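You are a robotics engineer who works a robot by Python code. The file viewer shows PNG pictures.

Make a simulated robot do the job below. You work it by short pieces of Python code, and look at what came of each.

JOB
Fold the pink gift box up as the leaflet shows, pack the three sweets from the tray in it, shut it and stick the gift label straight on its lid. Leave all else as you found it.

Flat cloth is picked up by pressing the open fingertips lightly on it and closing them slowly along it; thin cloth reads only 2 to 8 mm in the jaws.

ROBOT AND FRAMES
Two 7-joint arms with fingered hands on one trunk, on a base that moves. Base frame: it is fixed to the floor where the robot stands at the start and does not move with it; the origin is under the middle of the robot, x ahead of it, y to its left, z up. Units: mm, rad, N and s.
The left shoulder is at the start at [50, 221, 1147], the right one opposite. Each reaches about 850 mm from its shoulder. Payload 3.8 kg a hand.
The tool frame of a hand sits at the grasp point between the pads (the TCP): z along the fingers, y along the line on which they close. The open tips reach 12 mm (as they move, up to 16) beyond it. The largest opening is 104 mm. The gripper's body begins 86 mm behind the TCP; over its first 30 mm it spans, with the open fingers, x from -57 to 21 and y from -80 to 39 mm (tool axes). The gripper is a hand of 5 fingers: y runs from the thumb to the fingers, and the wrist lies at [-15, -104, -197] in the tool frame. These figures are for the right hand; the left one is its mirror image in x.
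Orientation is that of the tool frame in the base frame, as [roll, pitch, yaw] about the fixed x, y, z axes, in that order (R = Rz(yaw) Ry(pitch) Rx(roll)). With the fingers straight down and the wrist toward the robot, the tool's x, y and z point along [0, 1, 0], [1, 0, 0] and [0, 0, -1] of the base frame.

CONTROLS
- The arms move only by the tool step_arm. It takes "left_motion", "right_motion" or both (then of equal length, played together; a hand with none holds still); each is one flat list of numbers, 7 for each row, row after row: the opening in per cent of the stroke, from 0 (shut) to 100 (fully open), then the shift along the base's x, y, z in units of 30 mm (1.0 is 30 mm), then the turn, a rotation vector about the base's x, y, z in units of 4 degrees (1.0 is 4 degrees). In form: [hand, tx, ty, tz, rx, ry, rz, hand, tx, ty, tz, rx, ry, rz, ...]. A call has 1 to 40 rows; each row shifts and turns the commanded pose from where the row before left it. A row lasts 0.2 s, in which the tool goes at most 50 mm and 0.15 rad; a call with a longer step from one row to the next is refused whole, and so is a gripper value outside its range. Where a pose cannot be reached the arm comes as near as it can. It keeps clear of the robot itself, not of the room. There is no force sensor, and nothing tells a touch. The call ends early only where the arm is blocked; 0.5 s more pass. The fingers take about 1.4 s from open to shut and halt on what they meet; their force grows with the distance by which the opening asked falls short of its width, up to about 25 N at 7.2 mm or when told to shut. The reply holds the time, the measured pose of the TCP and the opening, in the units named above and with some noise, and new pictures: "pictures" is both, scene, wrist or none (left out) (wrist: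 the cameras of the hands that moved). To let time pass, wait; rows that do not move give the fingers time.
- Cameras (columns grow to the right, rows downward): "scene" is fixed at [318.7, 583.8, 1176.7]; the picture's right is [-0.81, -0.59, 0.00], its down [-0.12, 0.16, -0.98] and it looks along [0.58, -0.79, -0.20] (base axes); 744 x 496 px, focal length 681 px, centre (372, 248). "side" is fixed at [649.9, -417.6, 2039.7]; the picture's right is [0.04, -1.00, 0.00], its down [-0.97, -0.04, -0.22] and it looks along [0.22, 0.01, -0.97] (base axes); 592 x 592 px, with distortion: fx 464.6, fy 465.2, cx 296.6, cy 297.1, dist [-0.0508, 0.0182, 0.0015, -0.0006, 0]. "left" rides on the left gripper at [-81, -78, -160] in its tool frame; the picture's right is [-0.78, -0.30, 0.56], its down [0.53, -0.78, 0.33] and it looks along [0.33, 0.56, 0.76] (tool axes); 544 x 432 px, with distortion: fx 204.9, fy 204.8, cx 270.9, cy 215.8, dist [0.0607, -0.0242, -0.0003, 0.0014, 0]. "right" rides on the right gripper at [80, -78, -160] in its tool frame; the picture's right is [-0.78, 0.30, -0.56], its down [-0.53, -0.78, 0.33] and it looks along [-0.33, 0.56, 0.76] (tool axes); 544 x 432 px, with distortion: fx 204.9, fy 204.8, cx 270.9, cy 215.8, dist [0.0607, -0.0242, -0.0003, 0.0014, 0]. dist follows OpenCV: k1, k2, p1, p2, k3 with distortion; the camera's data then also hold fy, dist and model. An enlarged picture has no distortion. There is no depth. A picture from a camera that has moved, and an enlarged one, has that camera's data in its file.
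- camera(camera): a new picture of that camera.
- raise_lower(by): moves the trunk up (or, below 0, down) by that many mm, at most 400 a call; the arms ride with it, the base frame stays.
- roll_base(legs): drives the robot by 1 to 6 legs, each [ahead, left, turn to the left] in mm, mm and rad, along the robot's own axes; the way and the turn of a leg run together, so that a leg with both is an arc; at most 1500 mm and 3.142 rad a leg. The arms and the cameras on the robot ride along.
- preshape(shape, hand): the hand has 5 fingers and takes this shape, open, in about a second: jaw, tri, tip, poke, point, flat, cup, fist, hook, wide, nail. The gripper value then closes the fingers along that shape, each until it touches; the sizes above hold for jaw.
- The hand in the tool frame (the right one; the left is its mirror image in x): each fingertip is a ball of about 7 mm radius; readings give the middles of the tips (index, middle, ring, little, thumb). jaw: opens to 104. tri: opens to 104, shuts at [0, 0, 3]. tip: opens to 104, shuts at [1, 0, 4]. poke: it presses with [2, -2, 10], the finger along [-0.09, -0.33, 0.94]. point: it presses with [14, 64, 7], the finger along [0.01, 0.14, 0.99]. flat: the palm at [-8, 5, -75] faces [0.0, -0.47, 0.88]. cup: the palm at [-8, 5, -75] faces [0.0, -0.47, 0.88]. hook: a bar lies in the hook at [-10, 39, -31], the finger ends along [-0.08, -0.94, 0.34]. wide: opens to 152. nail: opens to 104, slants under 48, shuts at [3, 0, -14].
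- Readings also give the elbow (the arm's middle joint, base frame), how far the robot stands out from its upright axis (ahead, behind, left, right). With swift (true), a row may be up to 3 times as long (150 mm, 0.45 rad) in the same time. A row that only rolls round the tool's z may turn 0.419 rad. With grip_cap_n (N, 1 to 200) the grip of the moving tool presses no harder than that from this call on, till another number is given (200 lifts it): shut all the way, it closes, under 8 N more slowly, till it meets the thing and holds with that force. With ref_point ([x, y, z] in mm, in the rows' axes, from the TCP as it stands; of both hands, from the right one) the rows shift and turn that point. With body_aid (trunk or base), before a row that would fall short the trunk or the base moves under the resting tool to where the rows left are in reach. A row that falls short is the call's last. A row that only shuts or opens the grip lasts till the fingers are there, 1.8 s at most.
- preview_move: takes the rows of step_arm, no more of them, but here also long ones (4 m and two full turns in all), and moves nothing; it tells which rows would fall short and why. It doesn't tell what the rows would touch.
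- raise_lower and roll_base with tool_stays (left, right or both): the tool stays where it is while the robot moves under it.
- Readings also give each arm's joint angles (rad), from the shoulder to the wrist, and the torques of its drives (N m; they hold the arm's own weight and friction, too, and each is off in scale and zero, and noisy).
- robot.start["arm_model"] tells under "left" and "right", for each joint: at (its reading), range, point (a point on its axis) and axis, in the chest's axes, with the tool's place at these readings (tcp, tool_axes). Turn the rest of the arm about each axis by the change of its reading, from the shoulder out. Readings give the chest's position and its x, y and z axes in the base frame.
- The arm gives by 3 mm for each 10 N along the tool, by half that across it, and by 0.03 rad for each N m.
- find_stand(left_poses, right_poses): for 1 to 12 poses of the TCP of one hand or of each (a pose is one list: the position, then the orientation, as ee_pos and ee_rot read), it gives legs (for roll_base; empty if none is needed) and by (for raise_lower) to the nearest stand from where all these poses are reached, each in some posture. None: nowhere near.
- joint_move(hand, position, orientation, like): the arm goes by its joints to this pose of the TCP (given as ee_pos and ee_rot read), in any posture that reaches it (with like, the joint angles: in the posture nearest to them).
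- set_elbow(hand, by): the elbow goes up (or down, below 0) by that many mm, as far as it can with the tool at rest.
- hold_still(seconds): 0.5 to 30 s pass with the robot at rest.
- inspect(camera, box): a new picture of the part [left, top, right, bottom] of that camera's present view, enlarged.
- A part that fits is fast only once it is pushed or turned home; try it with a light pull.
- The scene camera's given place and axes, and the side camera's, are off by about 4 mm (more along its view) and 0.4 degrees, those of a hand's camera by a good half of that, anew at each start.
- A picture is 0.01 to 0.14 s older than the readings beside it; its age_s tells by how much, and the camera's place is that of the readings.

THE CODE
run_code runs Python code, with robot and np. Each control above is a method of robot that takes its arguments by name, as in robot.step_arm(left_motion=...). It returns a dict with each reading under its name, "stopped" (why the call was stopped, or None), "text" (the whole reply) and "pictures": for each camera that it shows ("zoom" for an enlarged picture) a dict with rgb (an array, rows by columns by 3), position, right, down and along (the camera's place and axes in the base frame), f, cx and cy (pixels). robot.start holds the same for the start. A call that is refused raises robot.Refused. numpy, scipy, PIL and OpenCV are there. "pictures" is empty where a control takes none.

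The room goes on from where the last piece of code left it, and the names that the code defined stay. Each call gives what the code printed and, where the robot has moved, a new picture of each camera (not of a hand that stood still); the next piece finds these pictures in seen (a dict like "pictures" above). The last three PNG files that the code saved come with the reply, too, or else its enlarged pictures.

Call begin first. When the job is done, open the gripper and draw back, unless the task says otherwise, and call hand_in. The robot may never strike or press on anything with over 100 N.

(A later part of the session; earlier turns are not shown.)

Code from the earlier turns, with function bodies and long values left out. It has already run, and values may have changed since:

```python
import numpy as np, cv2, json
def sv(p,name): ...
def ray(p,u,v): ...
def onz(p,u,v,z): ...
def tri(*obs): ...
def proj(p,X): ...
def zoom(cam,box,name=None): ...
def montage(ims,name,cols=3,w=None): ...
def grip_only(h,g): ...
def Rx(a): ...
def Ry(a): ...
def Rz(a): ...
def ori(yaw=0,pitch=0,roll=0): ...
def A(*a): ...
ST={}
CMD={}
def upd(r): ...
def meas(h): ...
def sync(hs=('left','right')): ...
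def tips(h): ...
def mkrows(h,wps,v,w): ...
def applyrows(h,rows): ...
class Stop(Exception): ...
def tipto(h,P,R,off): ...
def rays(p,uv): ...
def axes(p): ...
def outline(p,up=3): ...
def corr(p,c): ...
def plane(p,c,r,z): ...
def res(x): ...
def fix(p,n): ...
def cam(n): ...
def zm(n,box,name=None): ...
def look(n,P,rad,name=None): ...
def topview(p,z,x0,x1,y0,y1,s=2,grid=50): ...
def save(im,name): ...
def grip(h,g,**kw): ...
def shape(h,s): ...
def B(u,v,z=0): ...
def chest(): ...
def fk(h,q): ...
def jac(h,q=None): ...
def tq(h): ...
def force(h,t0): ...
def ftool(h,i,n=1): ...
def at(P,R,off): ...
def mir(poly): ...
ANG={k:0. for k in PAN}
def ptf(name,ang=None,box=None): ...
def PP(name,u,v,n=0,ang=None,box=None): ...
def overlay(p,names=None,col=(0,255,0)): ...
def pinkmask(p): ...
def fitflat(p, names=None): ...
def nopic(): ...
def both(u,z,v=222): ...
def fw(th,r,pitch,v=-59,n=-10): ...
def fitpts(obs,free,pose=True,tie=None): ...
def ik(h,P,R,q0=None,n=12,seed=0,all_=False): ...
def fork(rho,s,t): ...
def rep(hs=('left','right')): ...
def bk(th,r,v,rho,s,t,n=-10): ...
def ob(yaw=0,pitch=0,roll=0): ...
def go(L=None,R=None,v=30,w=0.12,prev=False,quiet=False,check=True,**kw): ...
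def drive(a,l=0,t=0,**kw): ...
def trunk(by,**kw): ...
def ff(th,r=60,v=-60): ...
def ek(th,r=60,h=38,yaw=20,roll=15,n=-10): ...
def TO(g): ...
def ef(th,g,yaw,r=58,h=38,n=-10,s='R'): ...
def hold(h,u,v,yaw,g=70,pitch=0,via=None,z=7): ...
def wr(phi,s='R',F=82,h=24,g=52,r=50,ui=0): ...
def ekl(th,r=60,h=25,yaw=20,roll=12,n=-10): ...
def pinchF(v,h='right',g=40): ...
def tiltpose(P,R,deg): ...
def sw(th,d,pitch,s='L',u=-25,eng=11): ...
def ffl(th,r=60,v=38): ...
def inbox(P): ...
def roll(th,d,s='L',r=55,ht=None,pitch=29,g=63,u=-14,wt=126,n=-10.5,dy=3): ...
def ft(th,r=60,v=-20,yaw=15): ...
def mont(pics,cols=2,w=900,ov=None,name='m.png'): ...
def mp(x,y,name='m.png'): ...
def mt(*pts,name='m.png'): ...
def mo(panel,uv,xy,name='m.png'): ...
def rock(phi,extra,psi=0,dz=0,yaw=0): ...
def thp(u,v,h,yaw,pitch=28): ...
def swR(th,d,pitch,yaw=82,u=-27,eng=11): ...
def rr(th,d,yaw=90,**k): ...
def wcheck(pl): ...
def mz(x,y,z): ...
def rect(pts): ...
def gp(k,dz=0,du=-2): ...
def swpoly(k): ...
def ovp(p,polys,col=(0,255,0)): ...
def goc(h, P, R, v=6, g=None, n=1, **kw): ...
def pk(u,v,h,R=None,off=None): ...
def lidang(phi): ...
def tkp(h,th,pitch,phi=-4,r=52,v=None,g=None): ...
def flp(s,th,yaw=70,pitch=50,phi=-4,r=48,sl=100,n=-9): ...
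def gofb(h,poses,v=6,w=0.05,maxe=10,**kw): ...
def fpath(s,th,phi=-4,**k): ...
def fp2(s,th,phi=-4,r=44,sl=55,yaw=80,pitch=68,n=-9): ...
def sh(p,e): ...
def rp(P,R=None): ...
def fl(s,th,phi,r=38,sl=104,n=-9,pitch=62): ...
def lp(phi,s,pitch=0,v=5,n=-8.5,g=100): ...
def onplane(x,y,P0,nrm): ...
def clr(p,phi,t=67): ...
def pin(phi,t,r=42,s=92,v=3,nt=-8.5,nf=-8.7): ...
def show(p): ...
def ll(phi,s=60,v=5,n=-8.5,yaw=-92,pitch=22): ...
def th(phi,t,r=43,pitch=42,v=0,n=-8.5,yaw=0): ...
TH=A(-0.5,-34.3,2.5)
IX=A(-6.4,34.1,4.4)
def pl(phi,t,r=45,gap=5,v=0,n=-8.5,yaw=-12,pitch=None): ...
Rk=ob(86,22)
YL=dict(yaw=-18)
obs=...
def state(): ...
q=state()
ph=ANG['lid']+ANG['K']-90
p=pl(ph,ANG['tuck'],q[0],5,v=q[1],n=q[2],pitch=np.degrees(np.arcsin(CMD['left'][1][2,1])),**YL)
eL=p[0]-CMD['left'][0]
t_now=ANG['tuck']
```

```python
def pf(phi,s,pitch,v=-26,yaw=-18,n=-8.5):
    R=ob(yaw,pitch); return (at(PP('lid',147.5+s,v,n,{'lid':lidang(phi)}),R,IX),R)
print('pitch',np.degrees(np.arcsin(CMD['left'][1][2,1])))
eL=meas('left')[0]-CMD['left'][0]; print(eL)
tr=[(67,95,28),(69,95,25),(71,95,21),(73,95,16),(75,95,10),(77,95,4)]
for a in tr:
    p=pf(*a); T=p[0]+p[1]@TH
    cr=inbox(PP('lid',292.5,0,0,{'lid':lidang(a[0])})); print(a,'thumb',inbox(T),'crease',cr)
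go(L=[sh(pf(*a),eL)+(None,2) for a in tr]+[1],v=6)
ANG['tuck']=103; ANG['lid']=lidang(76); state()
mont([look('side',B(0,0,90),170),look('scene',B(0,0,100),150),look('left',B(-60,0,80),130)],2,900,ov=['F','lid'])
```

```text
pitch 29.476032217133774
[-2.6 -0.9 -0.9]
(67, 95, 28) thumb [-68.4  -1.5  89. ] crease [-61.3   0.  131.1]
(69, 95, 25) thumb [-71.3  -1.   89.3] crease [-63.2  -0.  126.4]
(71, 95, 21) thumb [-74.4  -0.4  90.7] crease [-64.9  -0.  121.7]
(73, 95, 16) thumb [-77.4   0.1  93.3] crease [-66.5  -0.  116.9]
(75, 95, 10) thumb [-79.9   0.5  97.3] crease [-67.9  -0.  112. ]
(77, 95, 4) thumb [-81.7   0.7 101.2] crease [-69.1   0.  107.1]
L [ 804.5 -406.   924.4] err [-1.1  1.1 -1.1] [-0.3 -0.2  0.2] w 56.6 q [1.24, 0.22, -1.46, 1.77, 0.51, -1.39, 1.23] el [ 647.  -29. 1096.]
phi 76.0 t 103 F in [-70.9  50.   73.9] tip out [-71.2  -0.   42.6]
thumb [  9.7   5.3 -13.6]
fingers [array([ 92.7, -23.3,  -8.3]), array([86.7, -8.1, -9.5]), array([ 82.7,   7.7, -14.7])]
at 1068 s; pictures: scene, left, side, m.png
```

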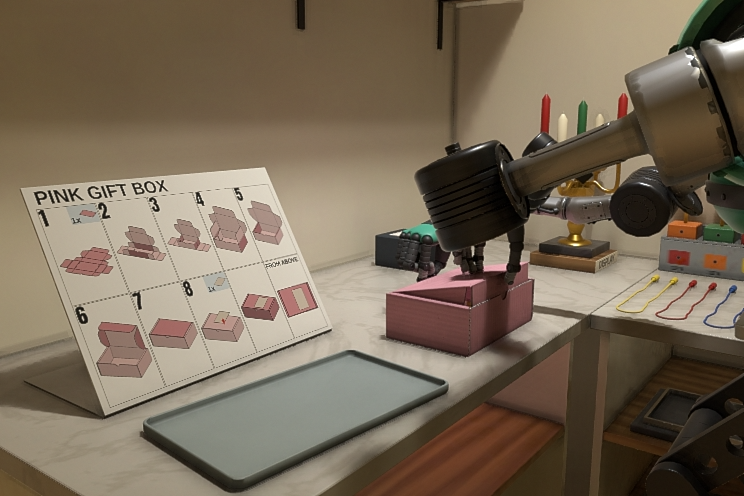

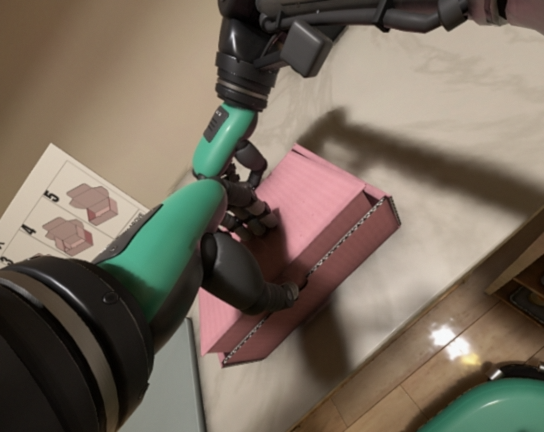

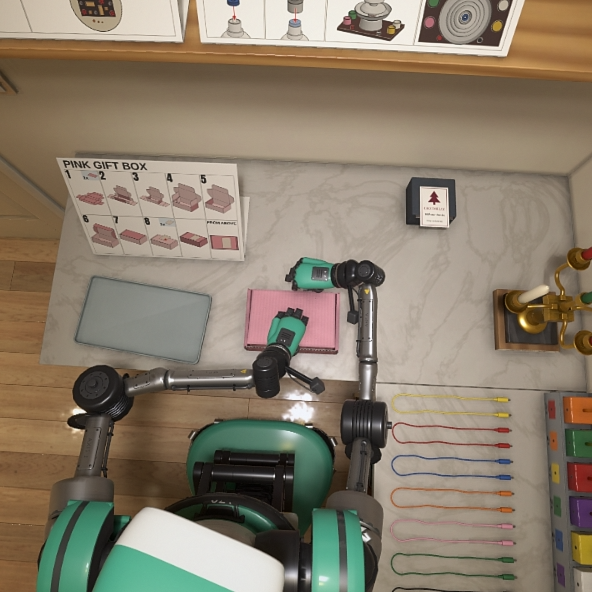

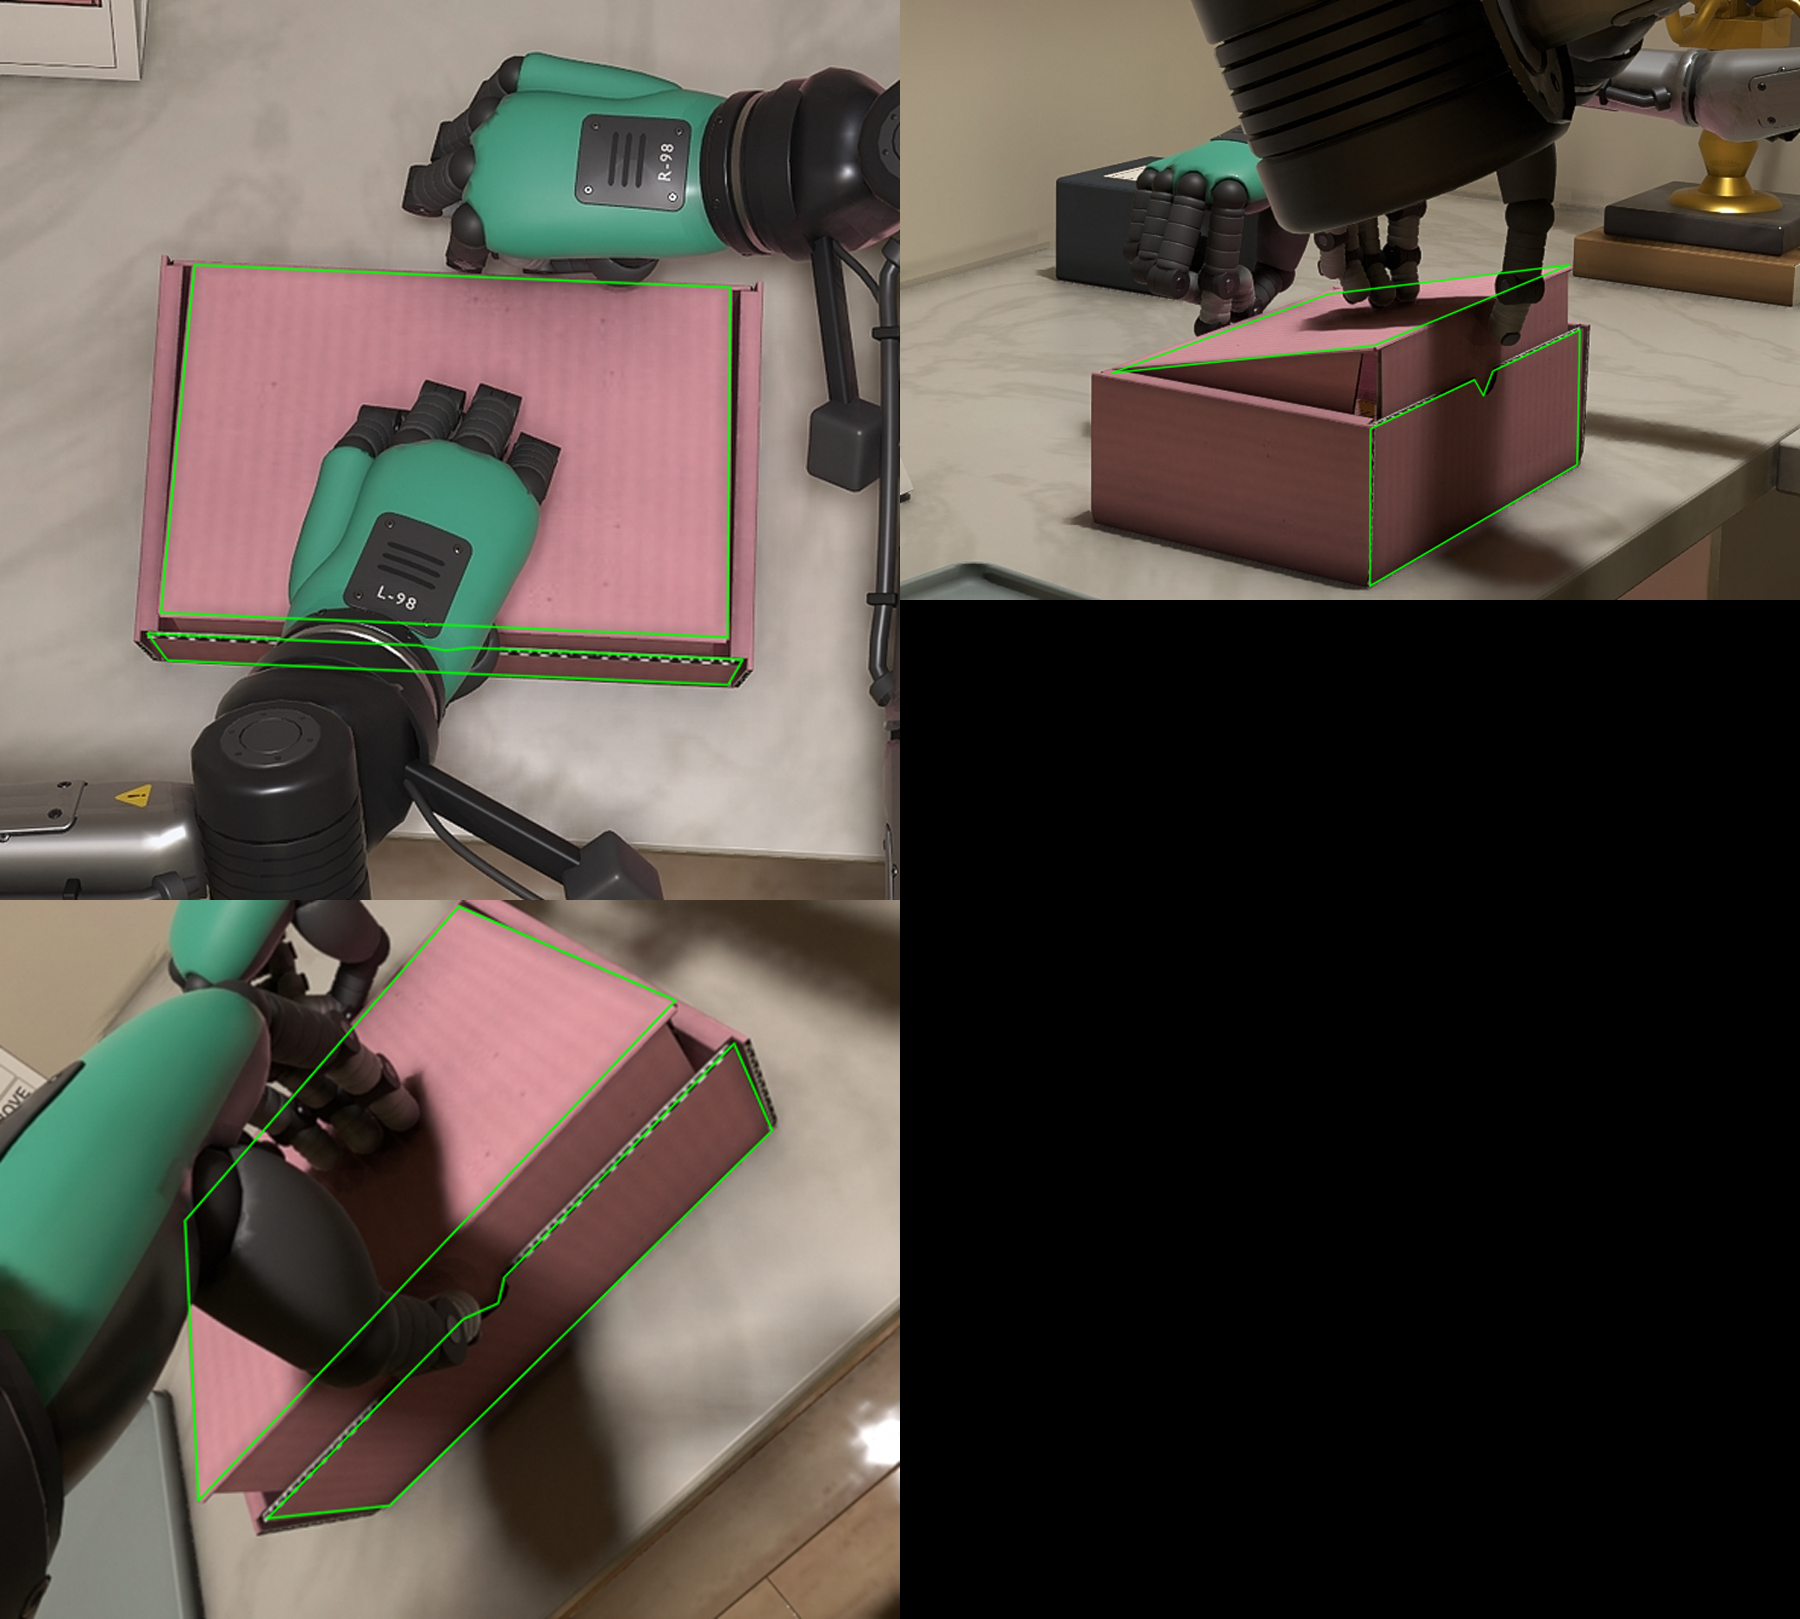

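```python
go(R=[(CMD['right'][0]+A(15,0,0),None),(CMD['right'][0]+A(18,0,50),None)],v=10,quiet=True)
t1=tq('left')
for a in [(80,97,2),(83,99,0),(86,100,-2),(89,100,-4)]:
    go(L=[sh(pf(*a),eL)+(None,2),1],v=6,quiet=True); print(a,force('left',t1),inbox(tips('left')[0]),inbox(tips('left')[1]))
ANG['lid']=lidang(88)
mont([look('side',B(0,0,90),170),look('scene',B(0,0,70),130)],2,900)
```

```text
(80, 97, 2) [ 2.9 -2.   1.1] [-17.2 -24.7 102.5] [-12.   -8.9 102.1]
(83, 99, 0) [ 3.6 -2.6 -0.4] [-19.1 -25.3  96.6] [-14.4  -9.7  97. ]
(86, 100, -2) [ 1.4 -0.8 -1. ] [-26.9 -24.4  90.2] [-19.6  -9.6  90. ]
(89, 100, -4) [ 0.9 -2.1 -0.5] [-25.3 -25.5  85.7] [-18.1  -9.7  86.1]
at 1074 s; pictures: scene, right, left, side, m.png
```

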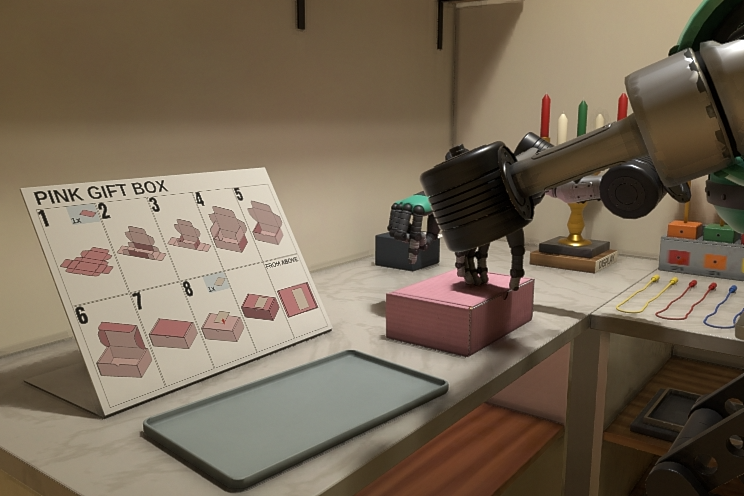

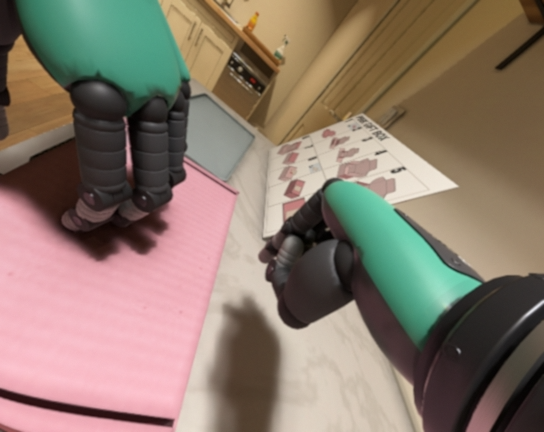

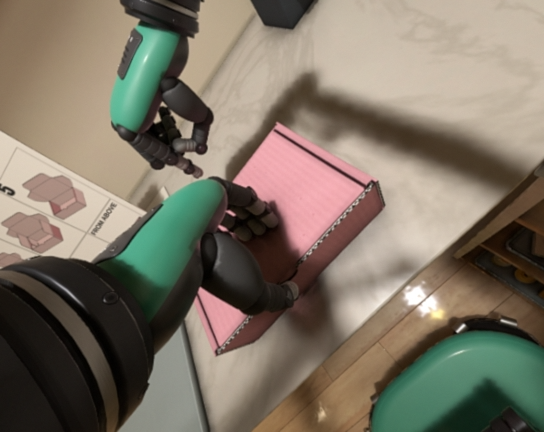

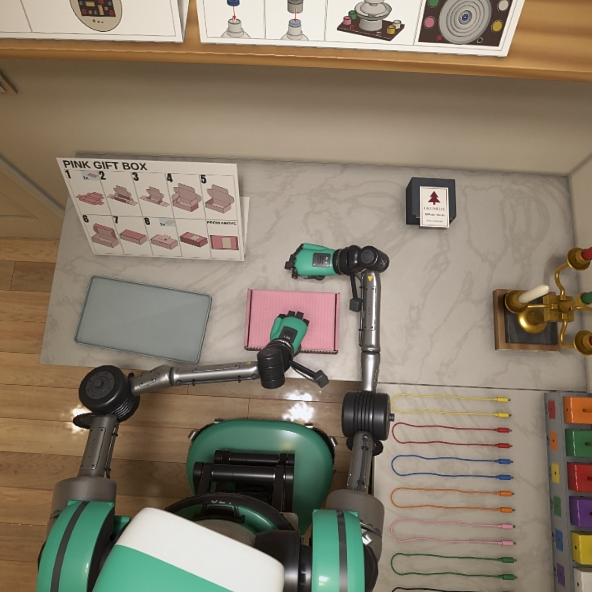

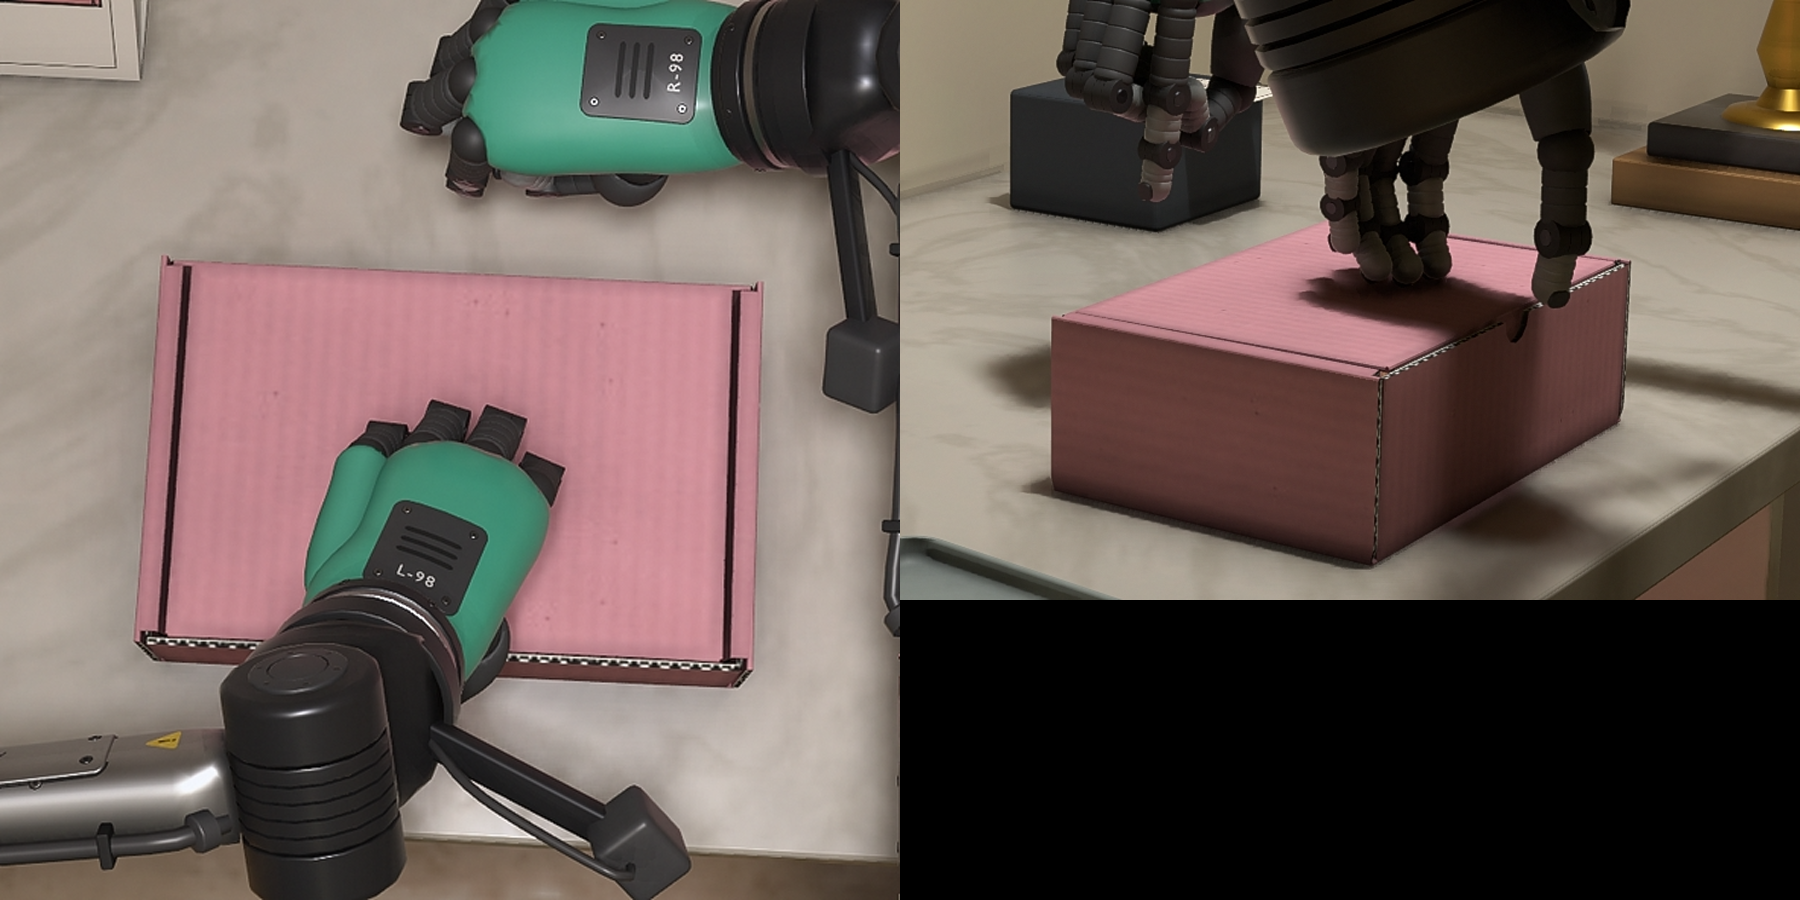

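```python
go(L=[sh(pf(91.2,100,-6),eL)+(None,3),2],v=6,quiet=True); print(force('left',t1),inbox(tips('left')[0]),inbox(tips('left')[1]))
upd(robot.hold_still(seconds=8))
p1=look('scene',B(-73,60,70),60)
go(L=[(CMD['left'][0]+A(0,0,10),None,None,5),3],v=3,quiet=True); print(inbox(tips('left')[0]),inbox(tips('left')[1]))
upd(robot.hold_still(seconds=2))
p2=look('scene',B(-73,60,70),60)
mont([p1,p2],2,900)
```

```text
[ 0.8 -0.2 -0.4] [-26.  -25.2  82.3] [-19.7  -8.5  82.8]
[-26.1 -25.   91.6] [-20.   -9.2  90.5]
at 1087 s; pictures: scene, left, side, m.png
```

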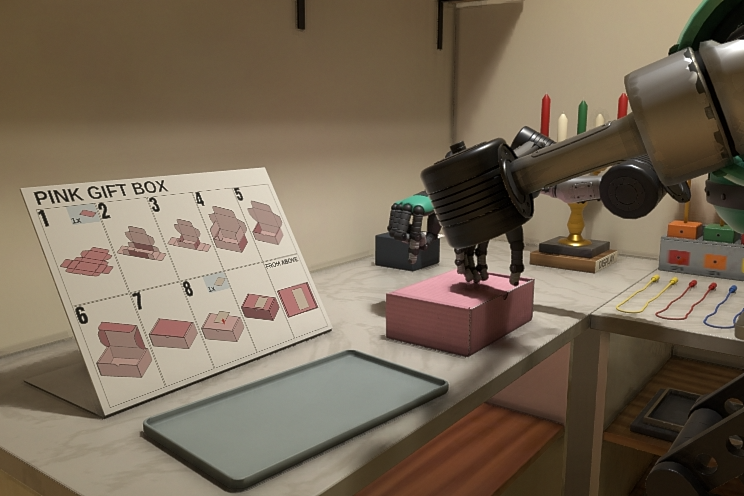

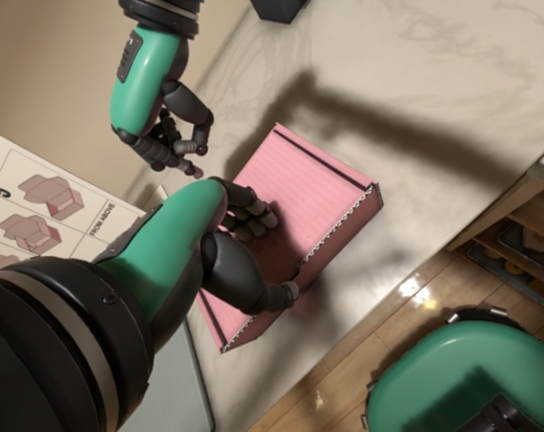

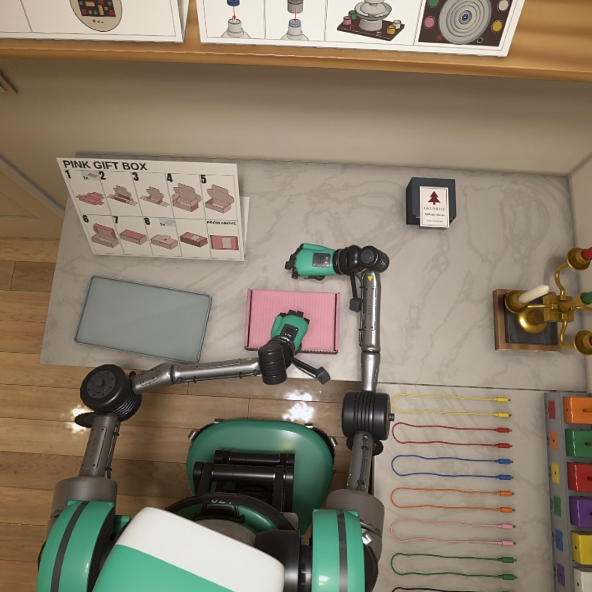

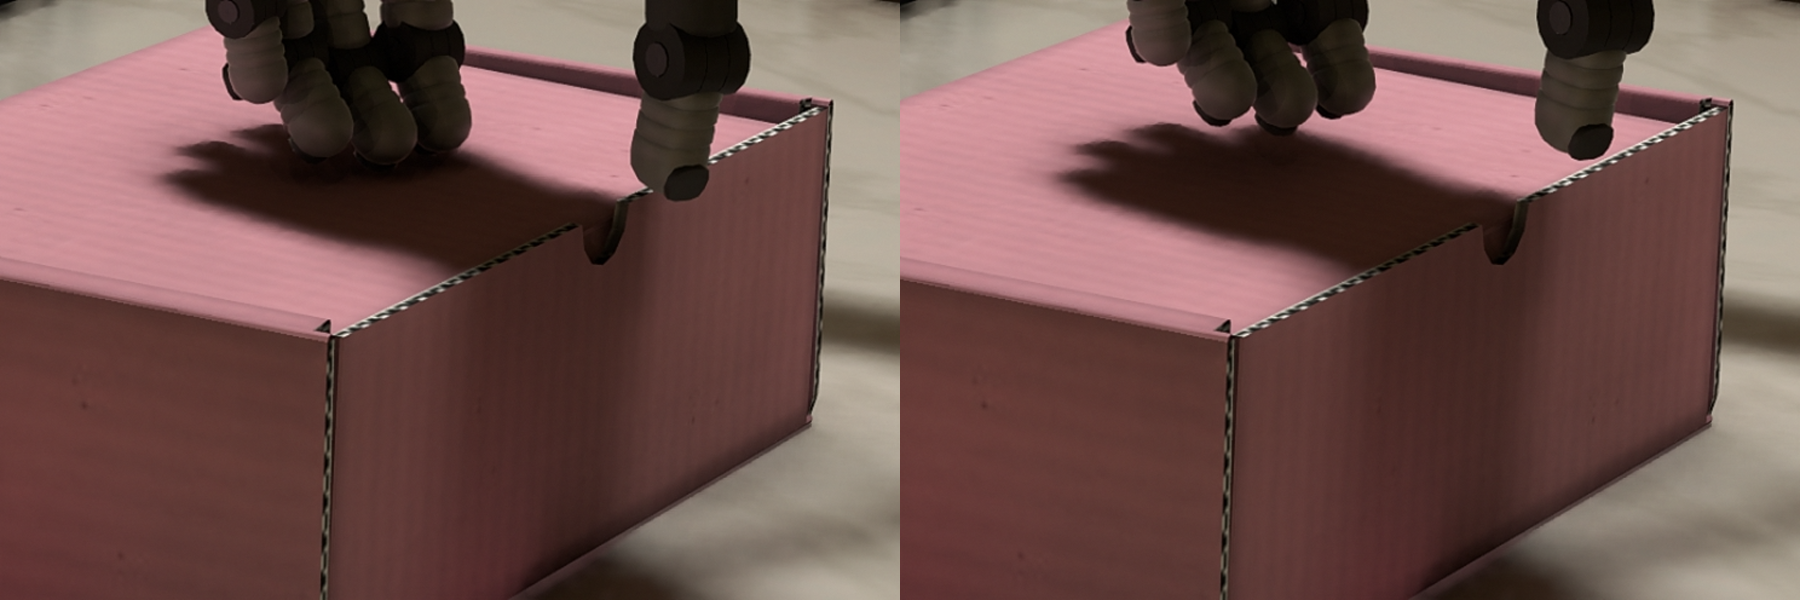

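```python
go(L=[(CMD['left'][0]+A(0,0,60),None),(B(-60,200,230),ob(-40,20))],R=[(CMD['right'][0]+A(0,0,70),None),rp(B(60,-150,230),ob(62,22))],v=22)
LB=A(1172,-767,893)
pics=[look('side',LB,95),look('scene',LB,75),look('right',LB,110),zm('scene',[195,255,335,350])]
mont(pics,2,900)
```

```text
L [ 791.4 -198.7 1047.3] err [-1.8 -0.1 -1.2] [-0.2  0.1  0. ] w 56.2 q [1.17, 1.21, -1.11, 2.35, 0.98, -0.79, 0.57] el [ 502.  198. 1161.]
R [ 910.3 -553.3 1049.2] err [-0.5  0.6 -1.5] [-0.2  0.1  0.1] w 0.0 q [0.76, 0.55, 0.04, 1.44, -1.75, 1.6, 2.25] el [ 559. -661. 1033.]
at 1090 s; pictures: scene, right, left, side, m.png
```

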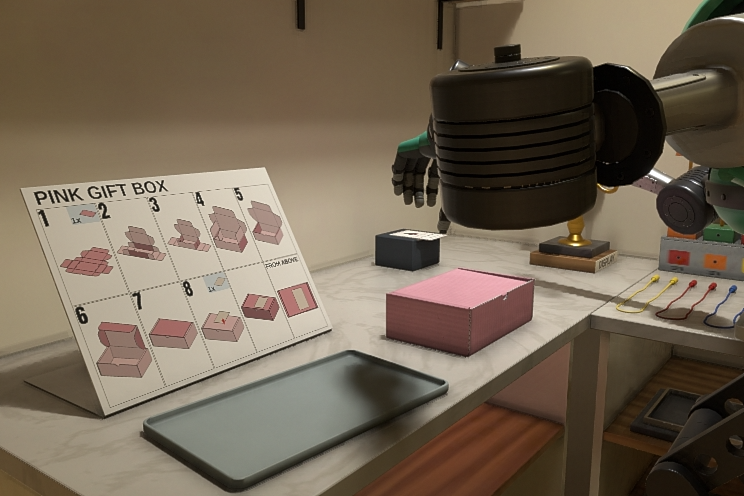

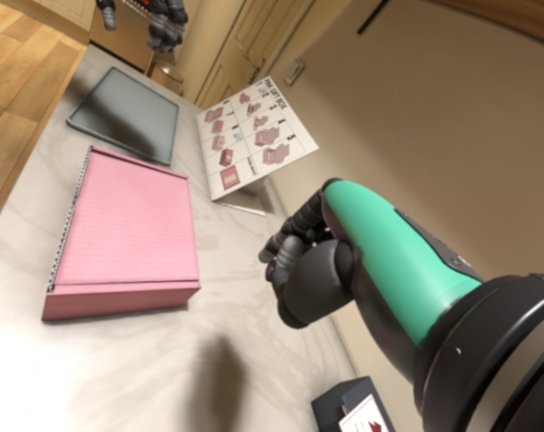

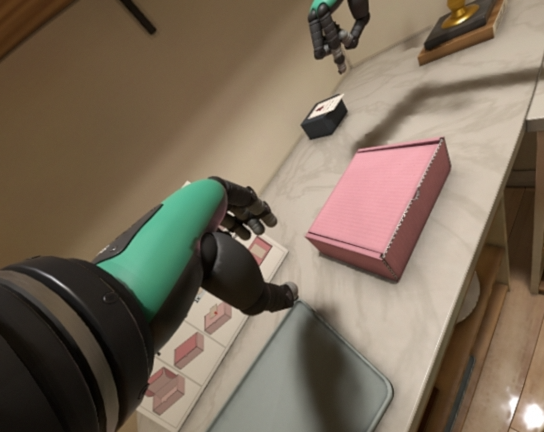

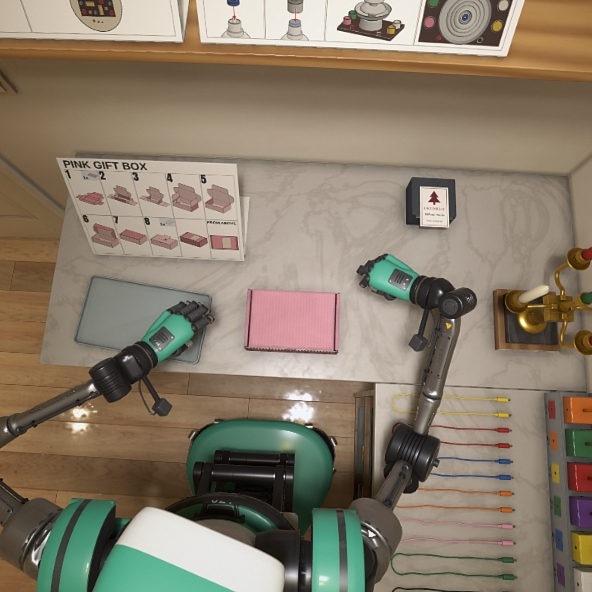

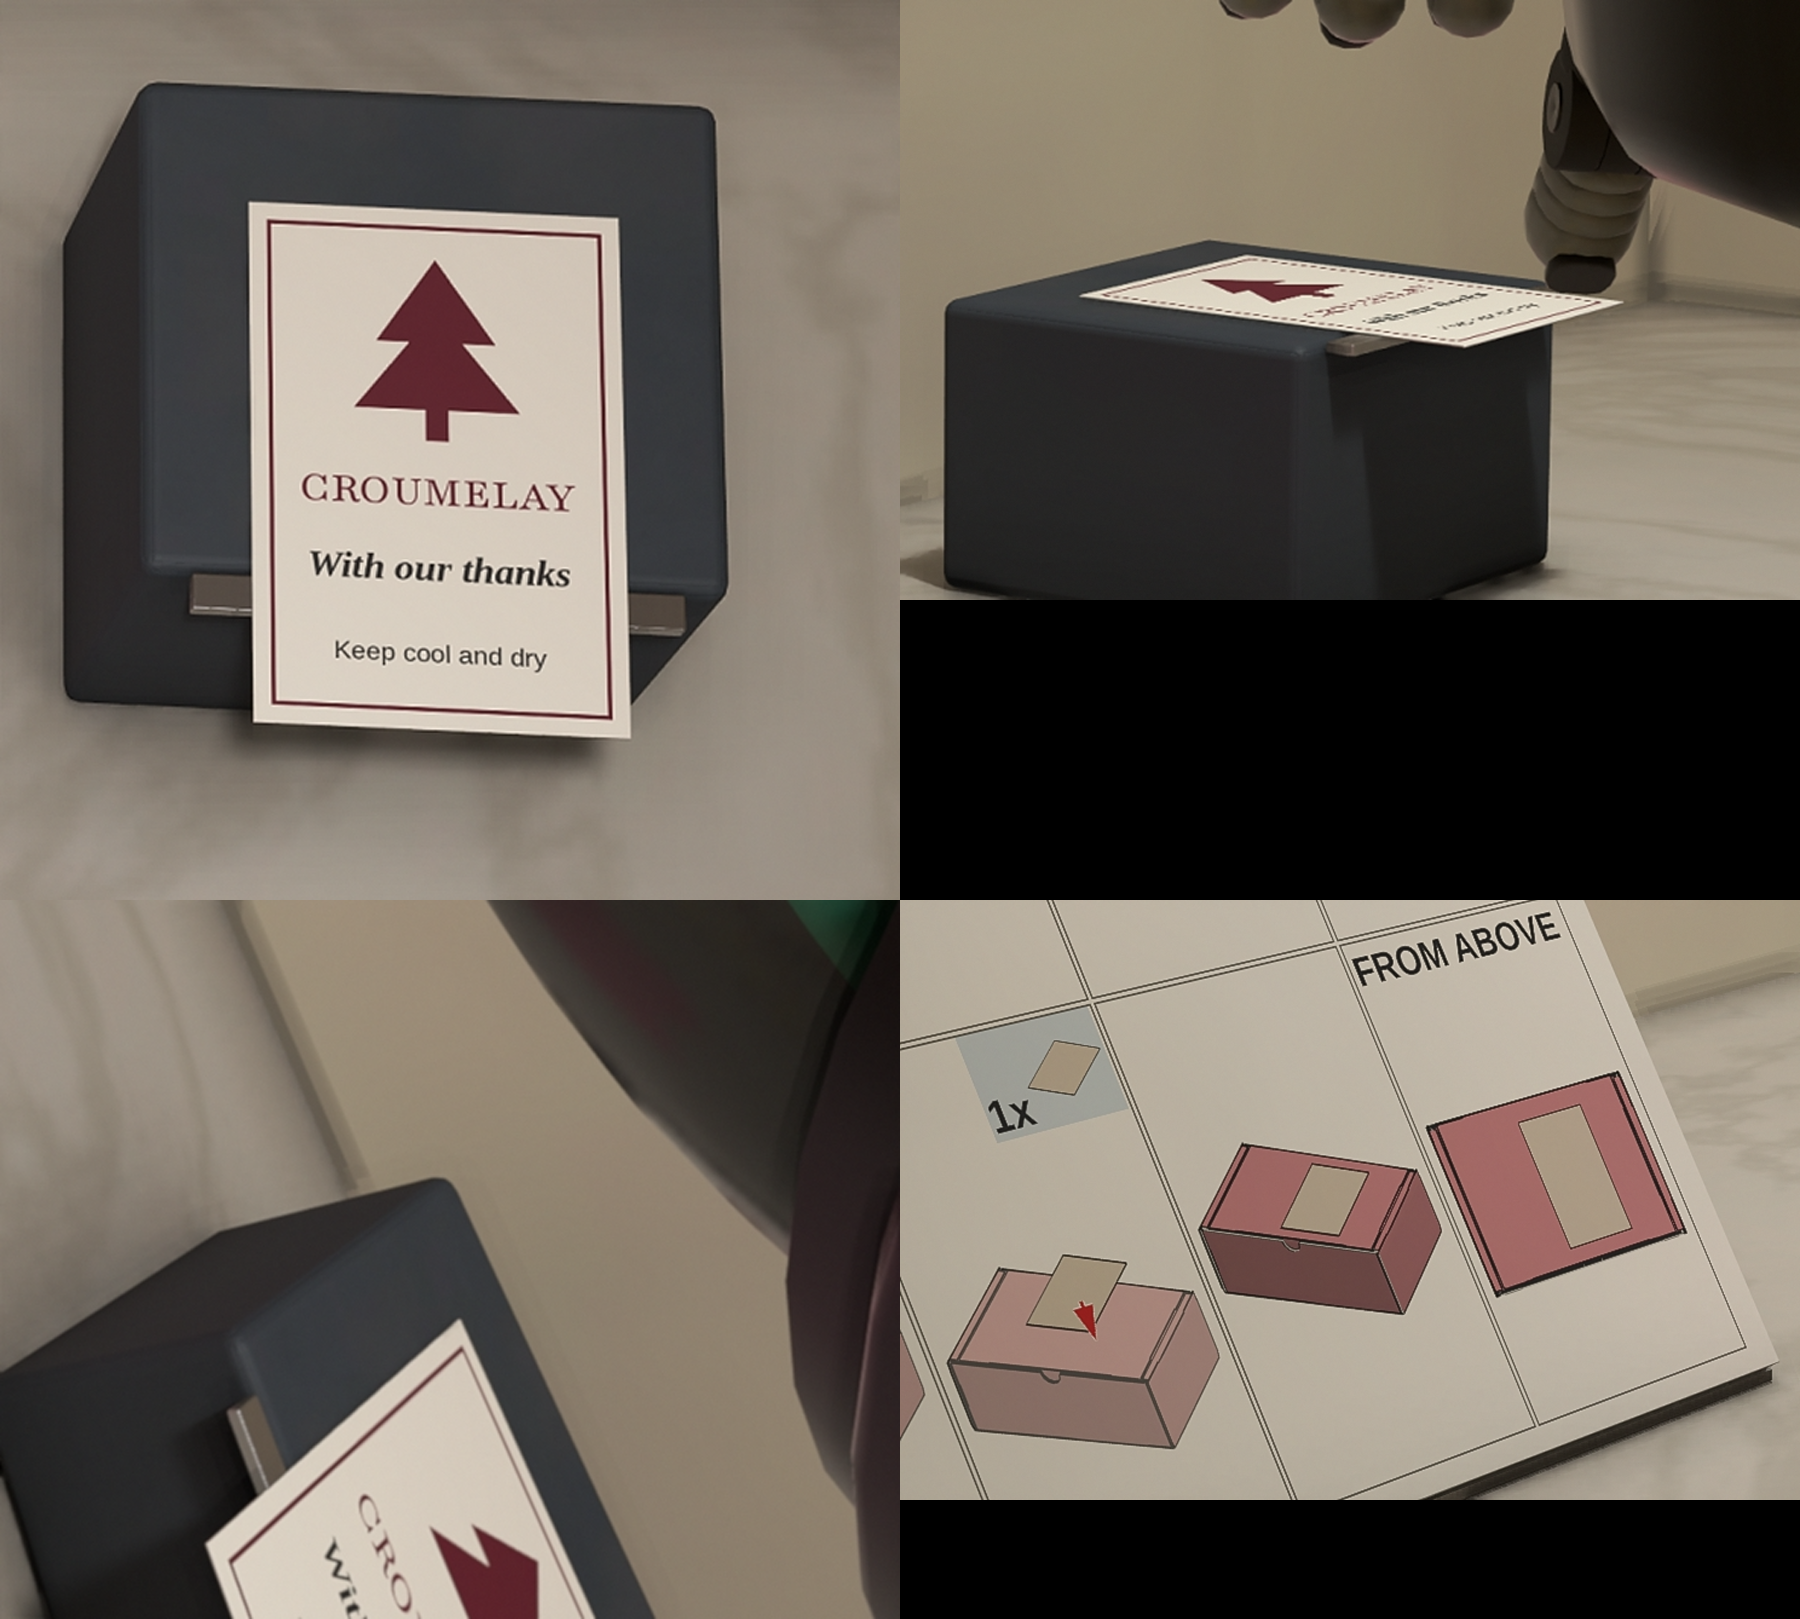

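```python
FLc=mt((249,202),(1080,296)); FRc=mt((618,218),(1247,254)); NRc=mt((630,738),(1623,302)); NLc=mt((253,721),(1465,347))
print(FLc,FRc,NRc,NLc)
print('with right cam',mt((249,202),(1080,296),(460,1319)),mt((253,721),(1465,347),(205,1543)))
print('bar',mt((191,612),(1345,353)),mt((191,577),(1330,345)))
print('block',mt((148,570),(1303,357)),mt((148,88),(947,305)))
pics=[zm('scene',[268,275,326,322]),zm('side',[205,228,245,256])]
mont(pics,2,940)
```

```text
(array([1226.9, -725.7,  895.3]), [0.4, 0.4]) (array([1226. , -801.3,  895.7]), [0.4, 0.4]) (array([1112.2, -800. ,  895.3]), [0.5, 0.5]) (array([1112.9, -724.3,  895.1]), [0.2, 0.2])
with right cam (array([1227.1, -725.9,  895.6]), [0.6, 0.4, 0.7]) (array([1113. , -724.5,  895.3]), [0.4, 0.2, 0.5])
bar (array([1138.3, -712.4,  892.3]), [1.4, 1.4]) (array([1144.1, -712.6,  893.9]), [0.2, 0.2])
block (array([1146.4, -704.4,  891.9]), [0.4, 0.4]) (array([1253.5, -705.7,  892.9]), [0.8, 0.8])
at 1090 s; pictures: m.png
```

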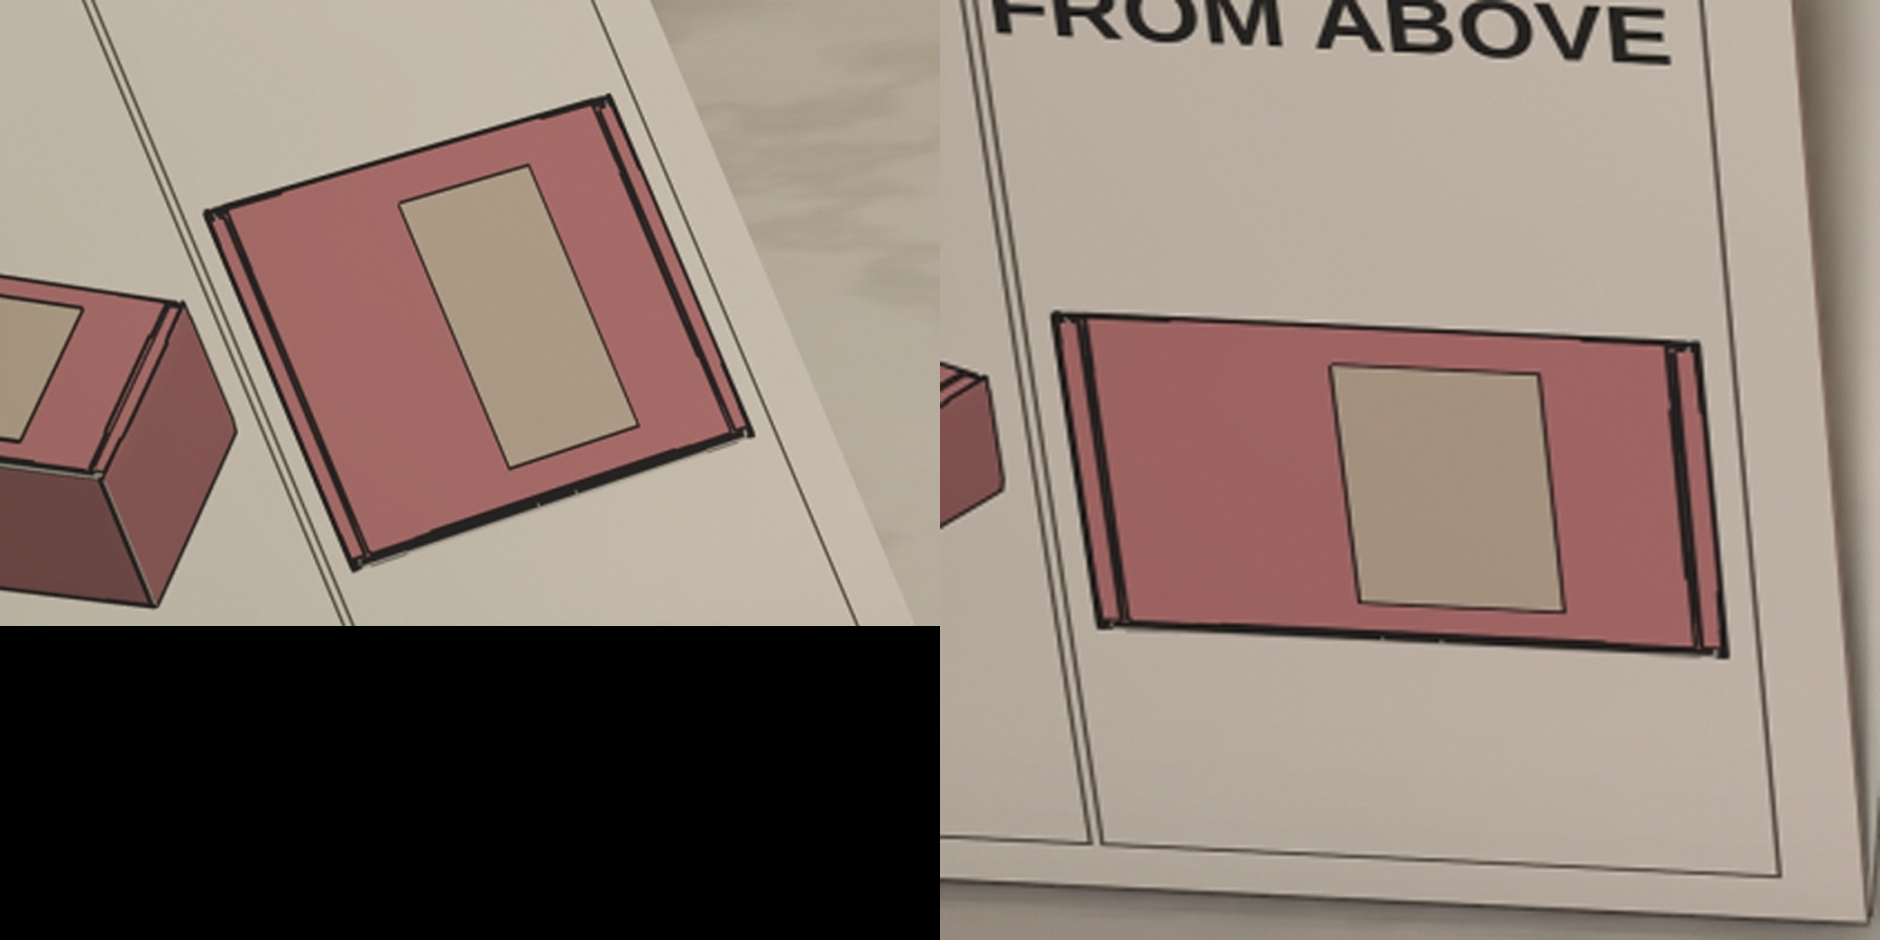

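```python
dst=np.float32([[75.5,117.5],[75.5,-117.5],[-75.5,-117.5],[-75.5,117.5]])
for src,lab in (([[205,212],[610,95],[754,435],[353,571]],[[399,204],[528,165],[639,426],[510,468]]),([[1053,312],[1700,342],[1728,657],[1099,628]],[[1329,364],[1539,374],[1565,612],[1359,602]])):
    H=cv2.getPerspectiveTransform(np.float32(src),dst); q_=cv2.perspectiveTransform(np.float32([lab]),H)[0]; print(q_.round(1).tolist(),q_.mean(0))
ANG['lid']=lidang(91); ANG['tuck']=90
mont([look('side',B(0,0,70),140),look('scene',B(0,0,50),120)],2,940,ov=['F','lid','oL','oR'])
```

```text
[[56.900001525878906, 18.200000762939453], [57.29999923706055, -57.599998474121094], [-57.20000076293945, -58.20000076293945], [-56.900001525878906, 17.799999237060547]] [  0.  -19.9]
[[57.099998474121094, 19.0], [57.0, -57.5], [-57.0, -58.0], [-56.79999923706055, 18.700000762939453]] [  0.1 -19.5]
at 1090 s; pictures: m.png
```

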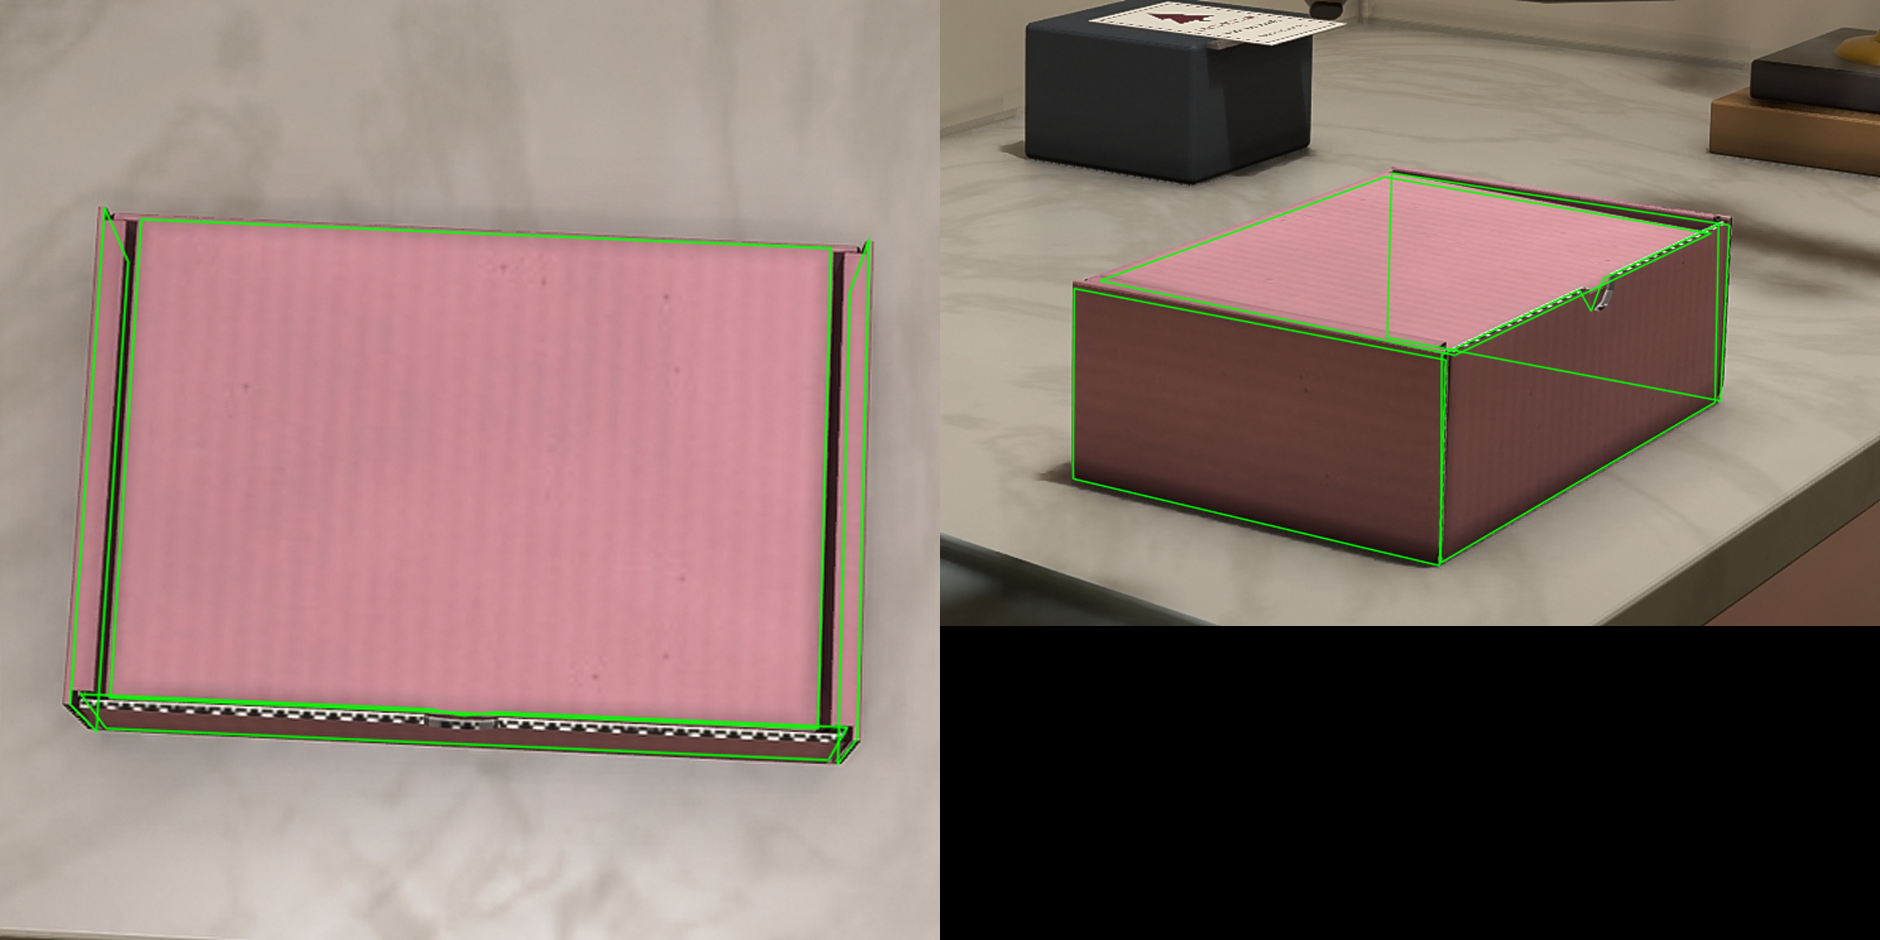

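```python
go(R=[(B(20,-150,230),ob(45,35))],v=20,quiet=True)
grip('right',100); shape('right','tri'); grip('right',0); print('shut',ST['right_fingertips']); grip('right',32); print(ST['right_fingertips'])
drive(66)
Rl=ori(-10,62); PL=A(1126.5,-762.3,895.2); GO=A(-1,0,3.5)
pg=at(PL,Rl,GO); fwd=Rz(-10)@A(1,0,0)
seq=[(A(1020,-660,1010),ori(5,55)),(pg-60*fwd+A(0,0,50),Rl),(pg-45*fwd,Rl),(pg,Rl)]
wcheck(seq); go(R=seq,prev=True)
print(robot.start['arm_model']['right'].keys() if hasattr(robot.start['arm_model']['right'],'keys') else '')
nopic()
```

```text
shut [[7.7, 24.4, 4.2], [-9.1, 2.2, 4.2], [-25.2, -7.0, -54.7], [-36.4, -7.7, -61.9], [0.1, -26.5, 2.8]]
[[8.3, 23.1, 4.3], [-8.5, 23.2, 4.1], [-25.2, -7.0, -54.7], [-36.4, -7.7, -61.9], [0.3, -24.6, 3.2]]
None [412.5, -287.5, -0.004]
[ 169.3 -260.2  191.5] W [ 801.1 -694.2 1037.8] 216.0 ()
[ 214.3 -350.3  128.3] W [ 842.6 -726.4  947.5] 173.0 ()
[ 229.1 -352.9   78.3] W [ 857.3 -729.1  897.5] 168.0 ()
[ 273.4 -360.4   78.3] W [ 901.6 -736.9  897.5] 159.0 ()
15 rows: every row is in reach
dict_keys(['at', 'range', 'point', 'axis', 'slides', 'tcp', 'tool_axes'])
at 1106 s; pictures: scene, right, left, side, a.png
```

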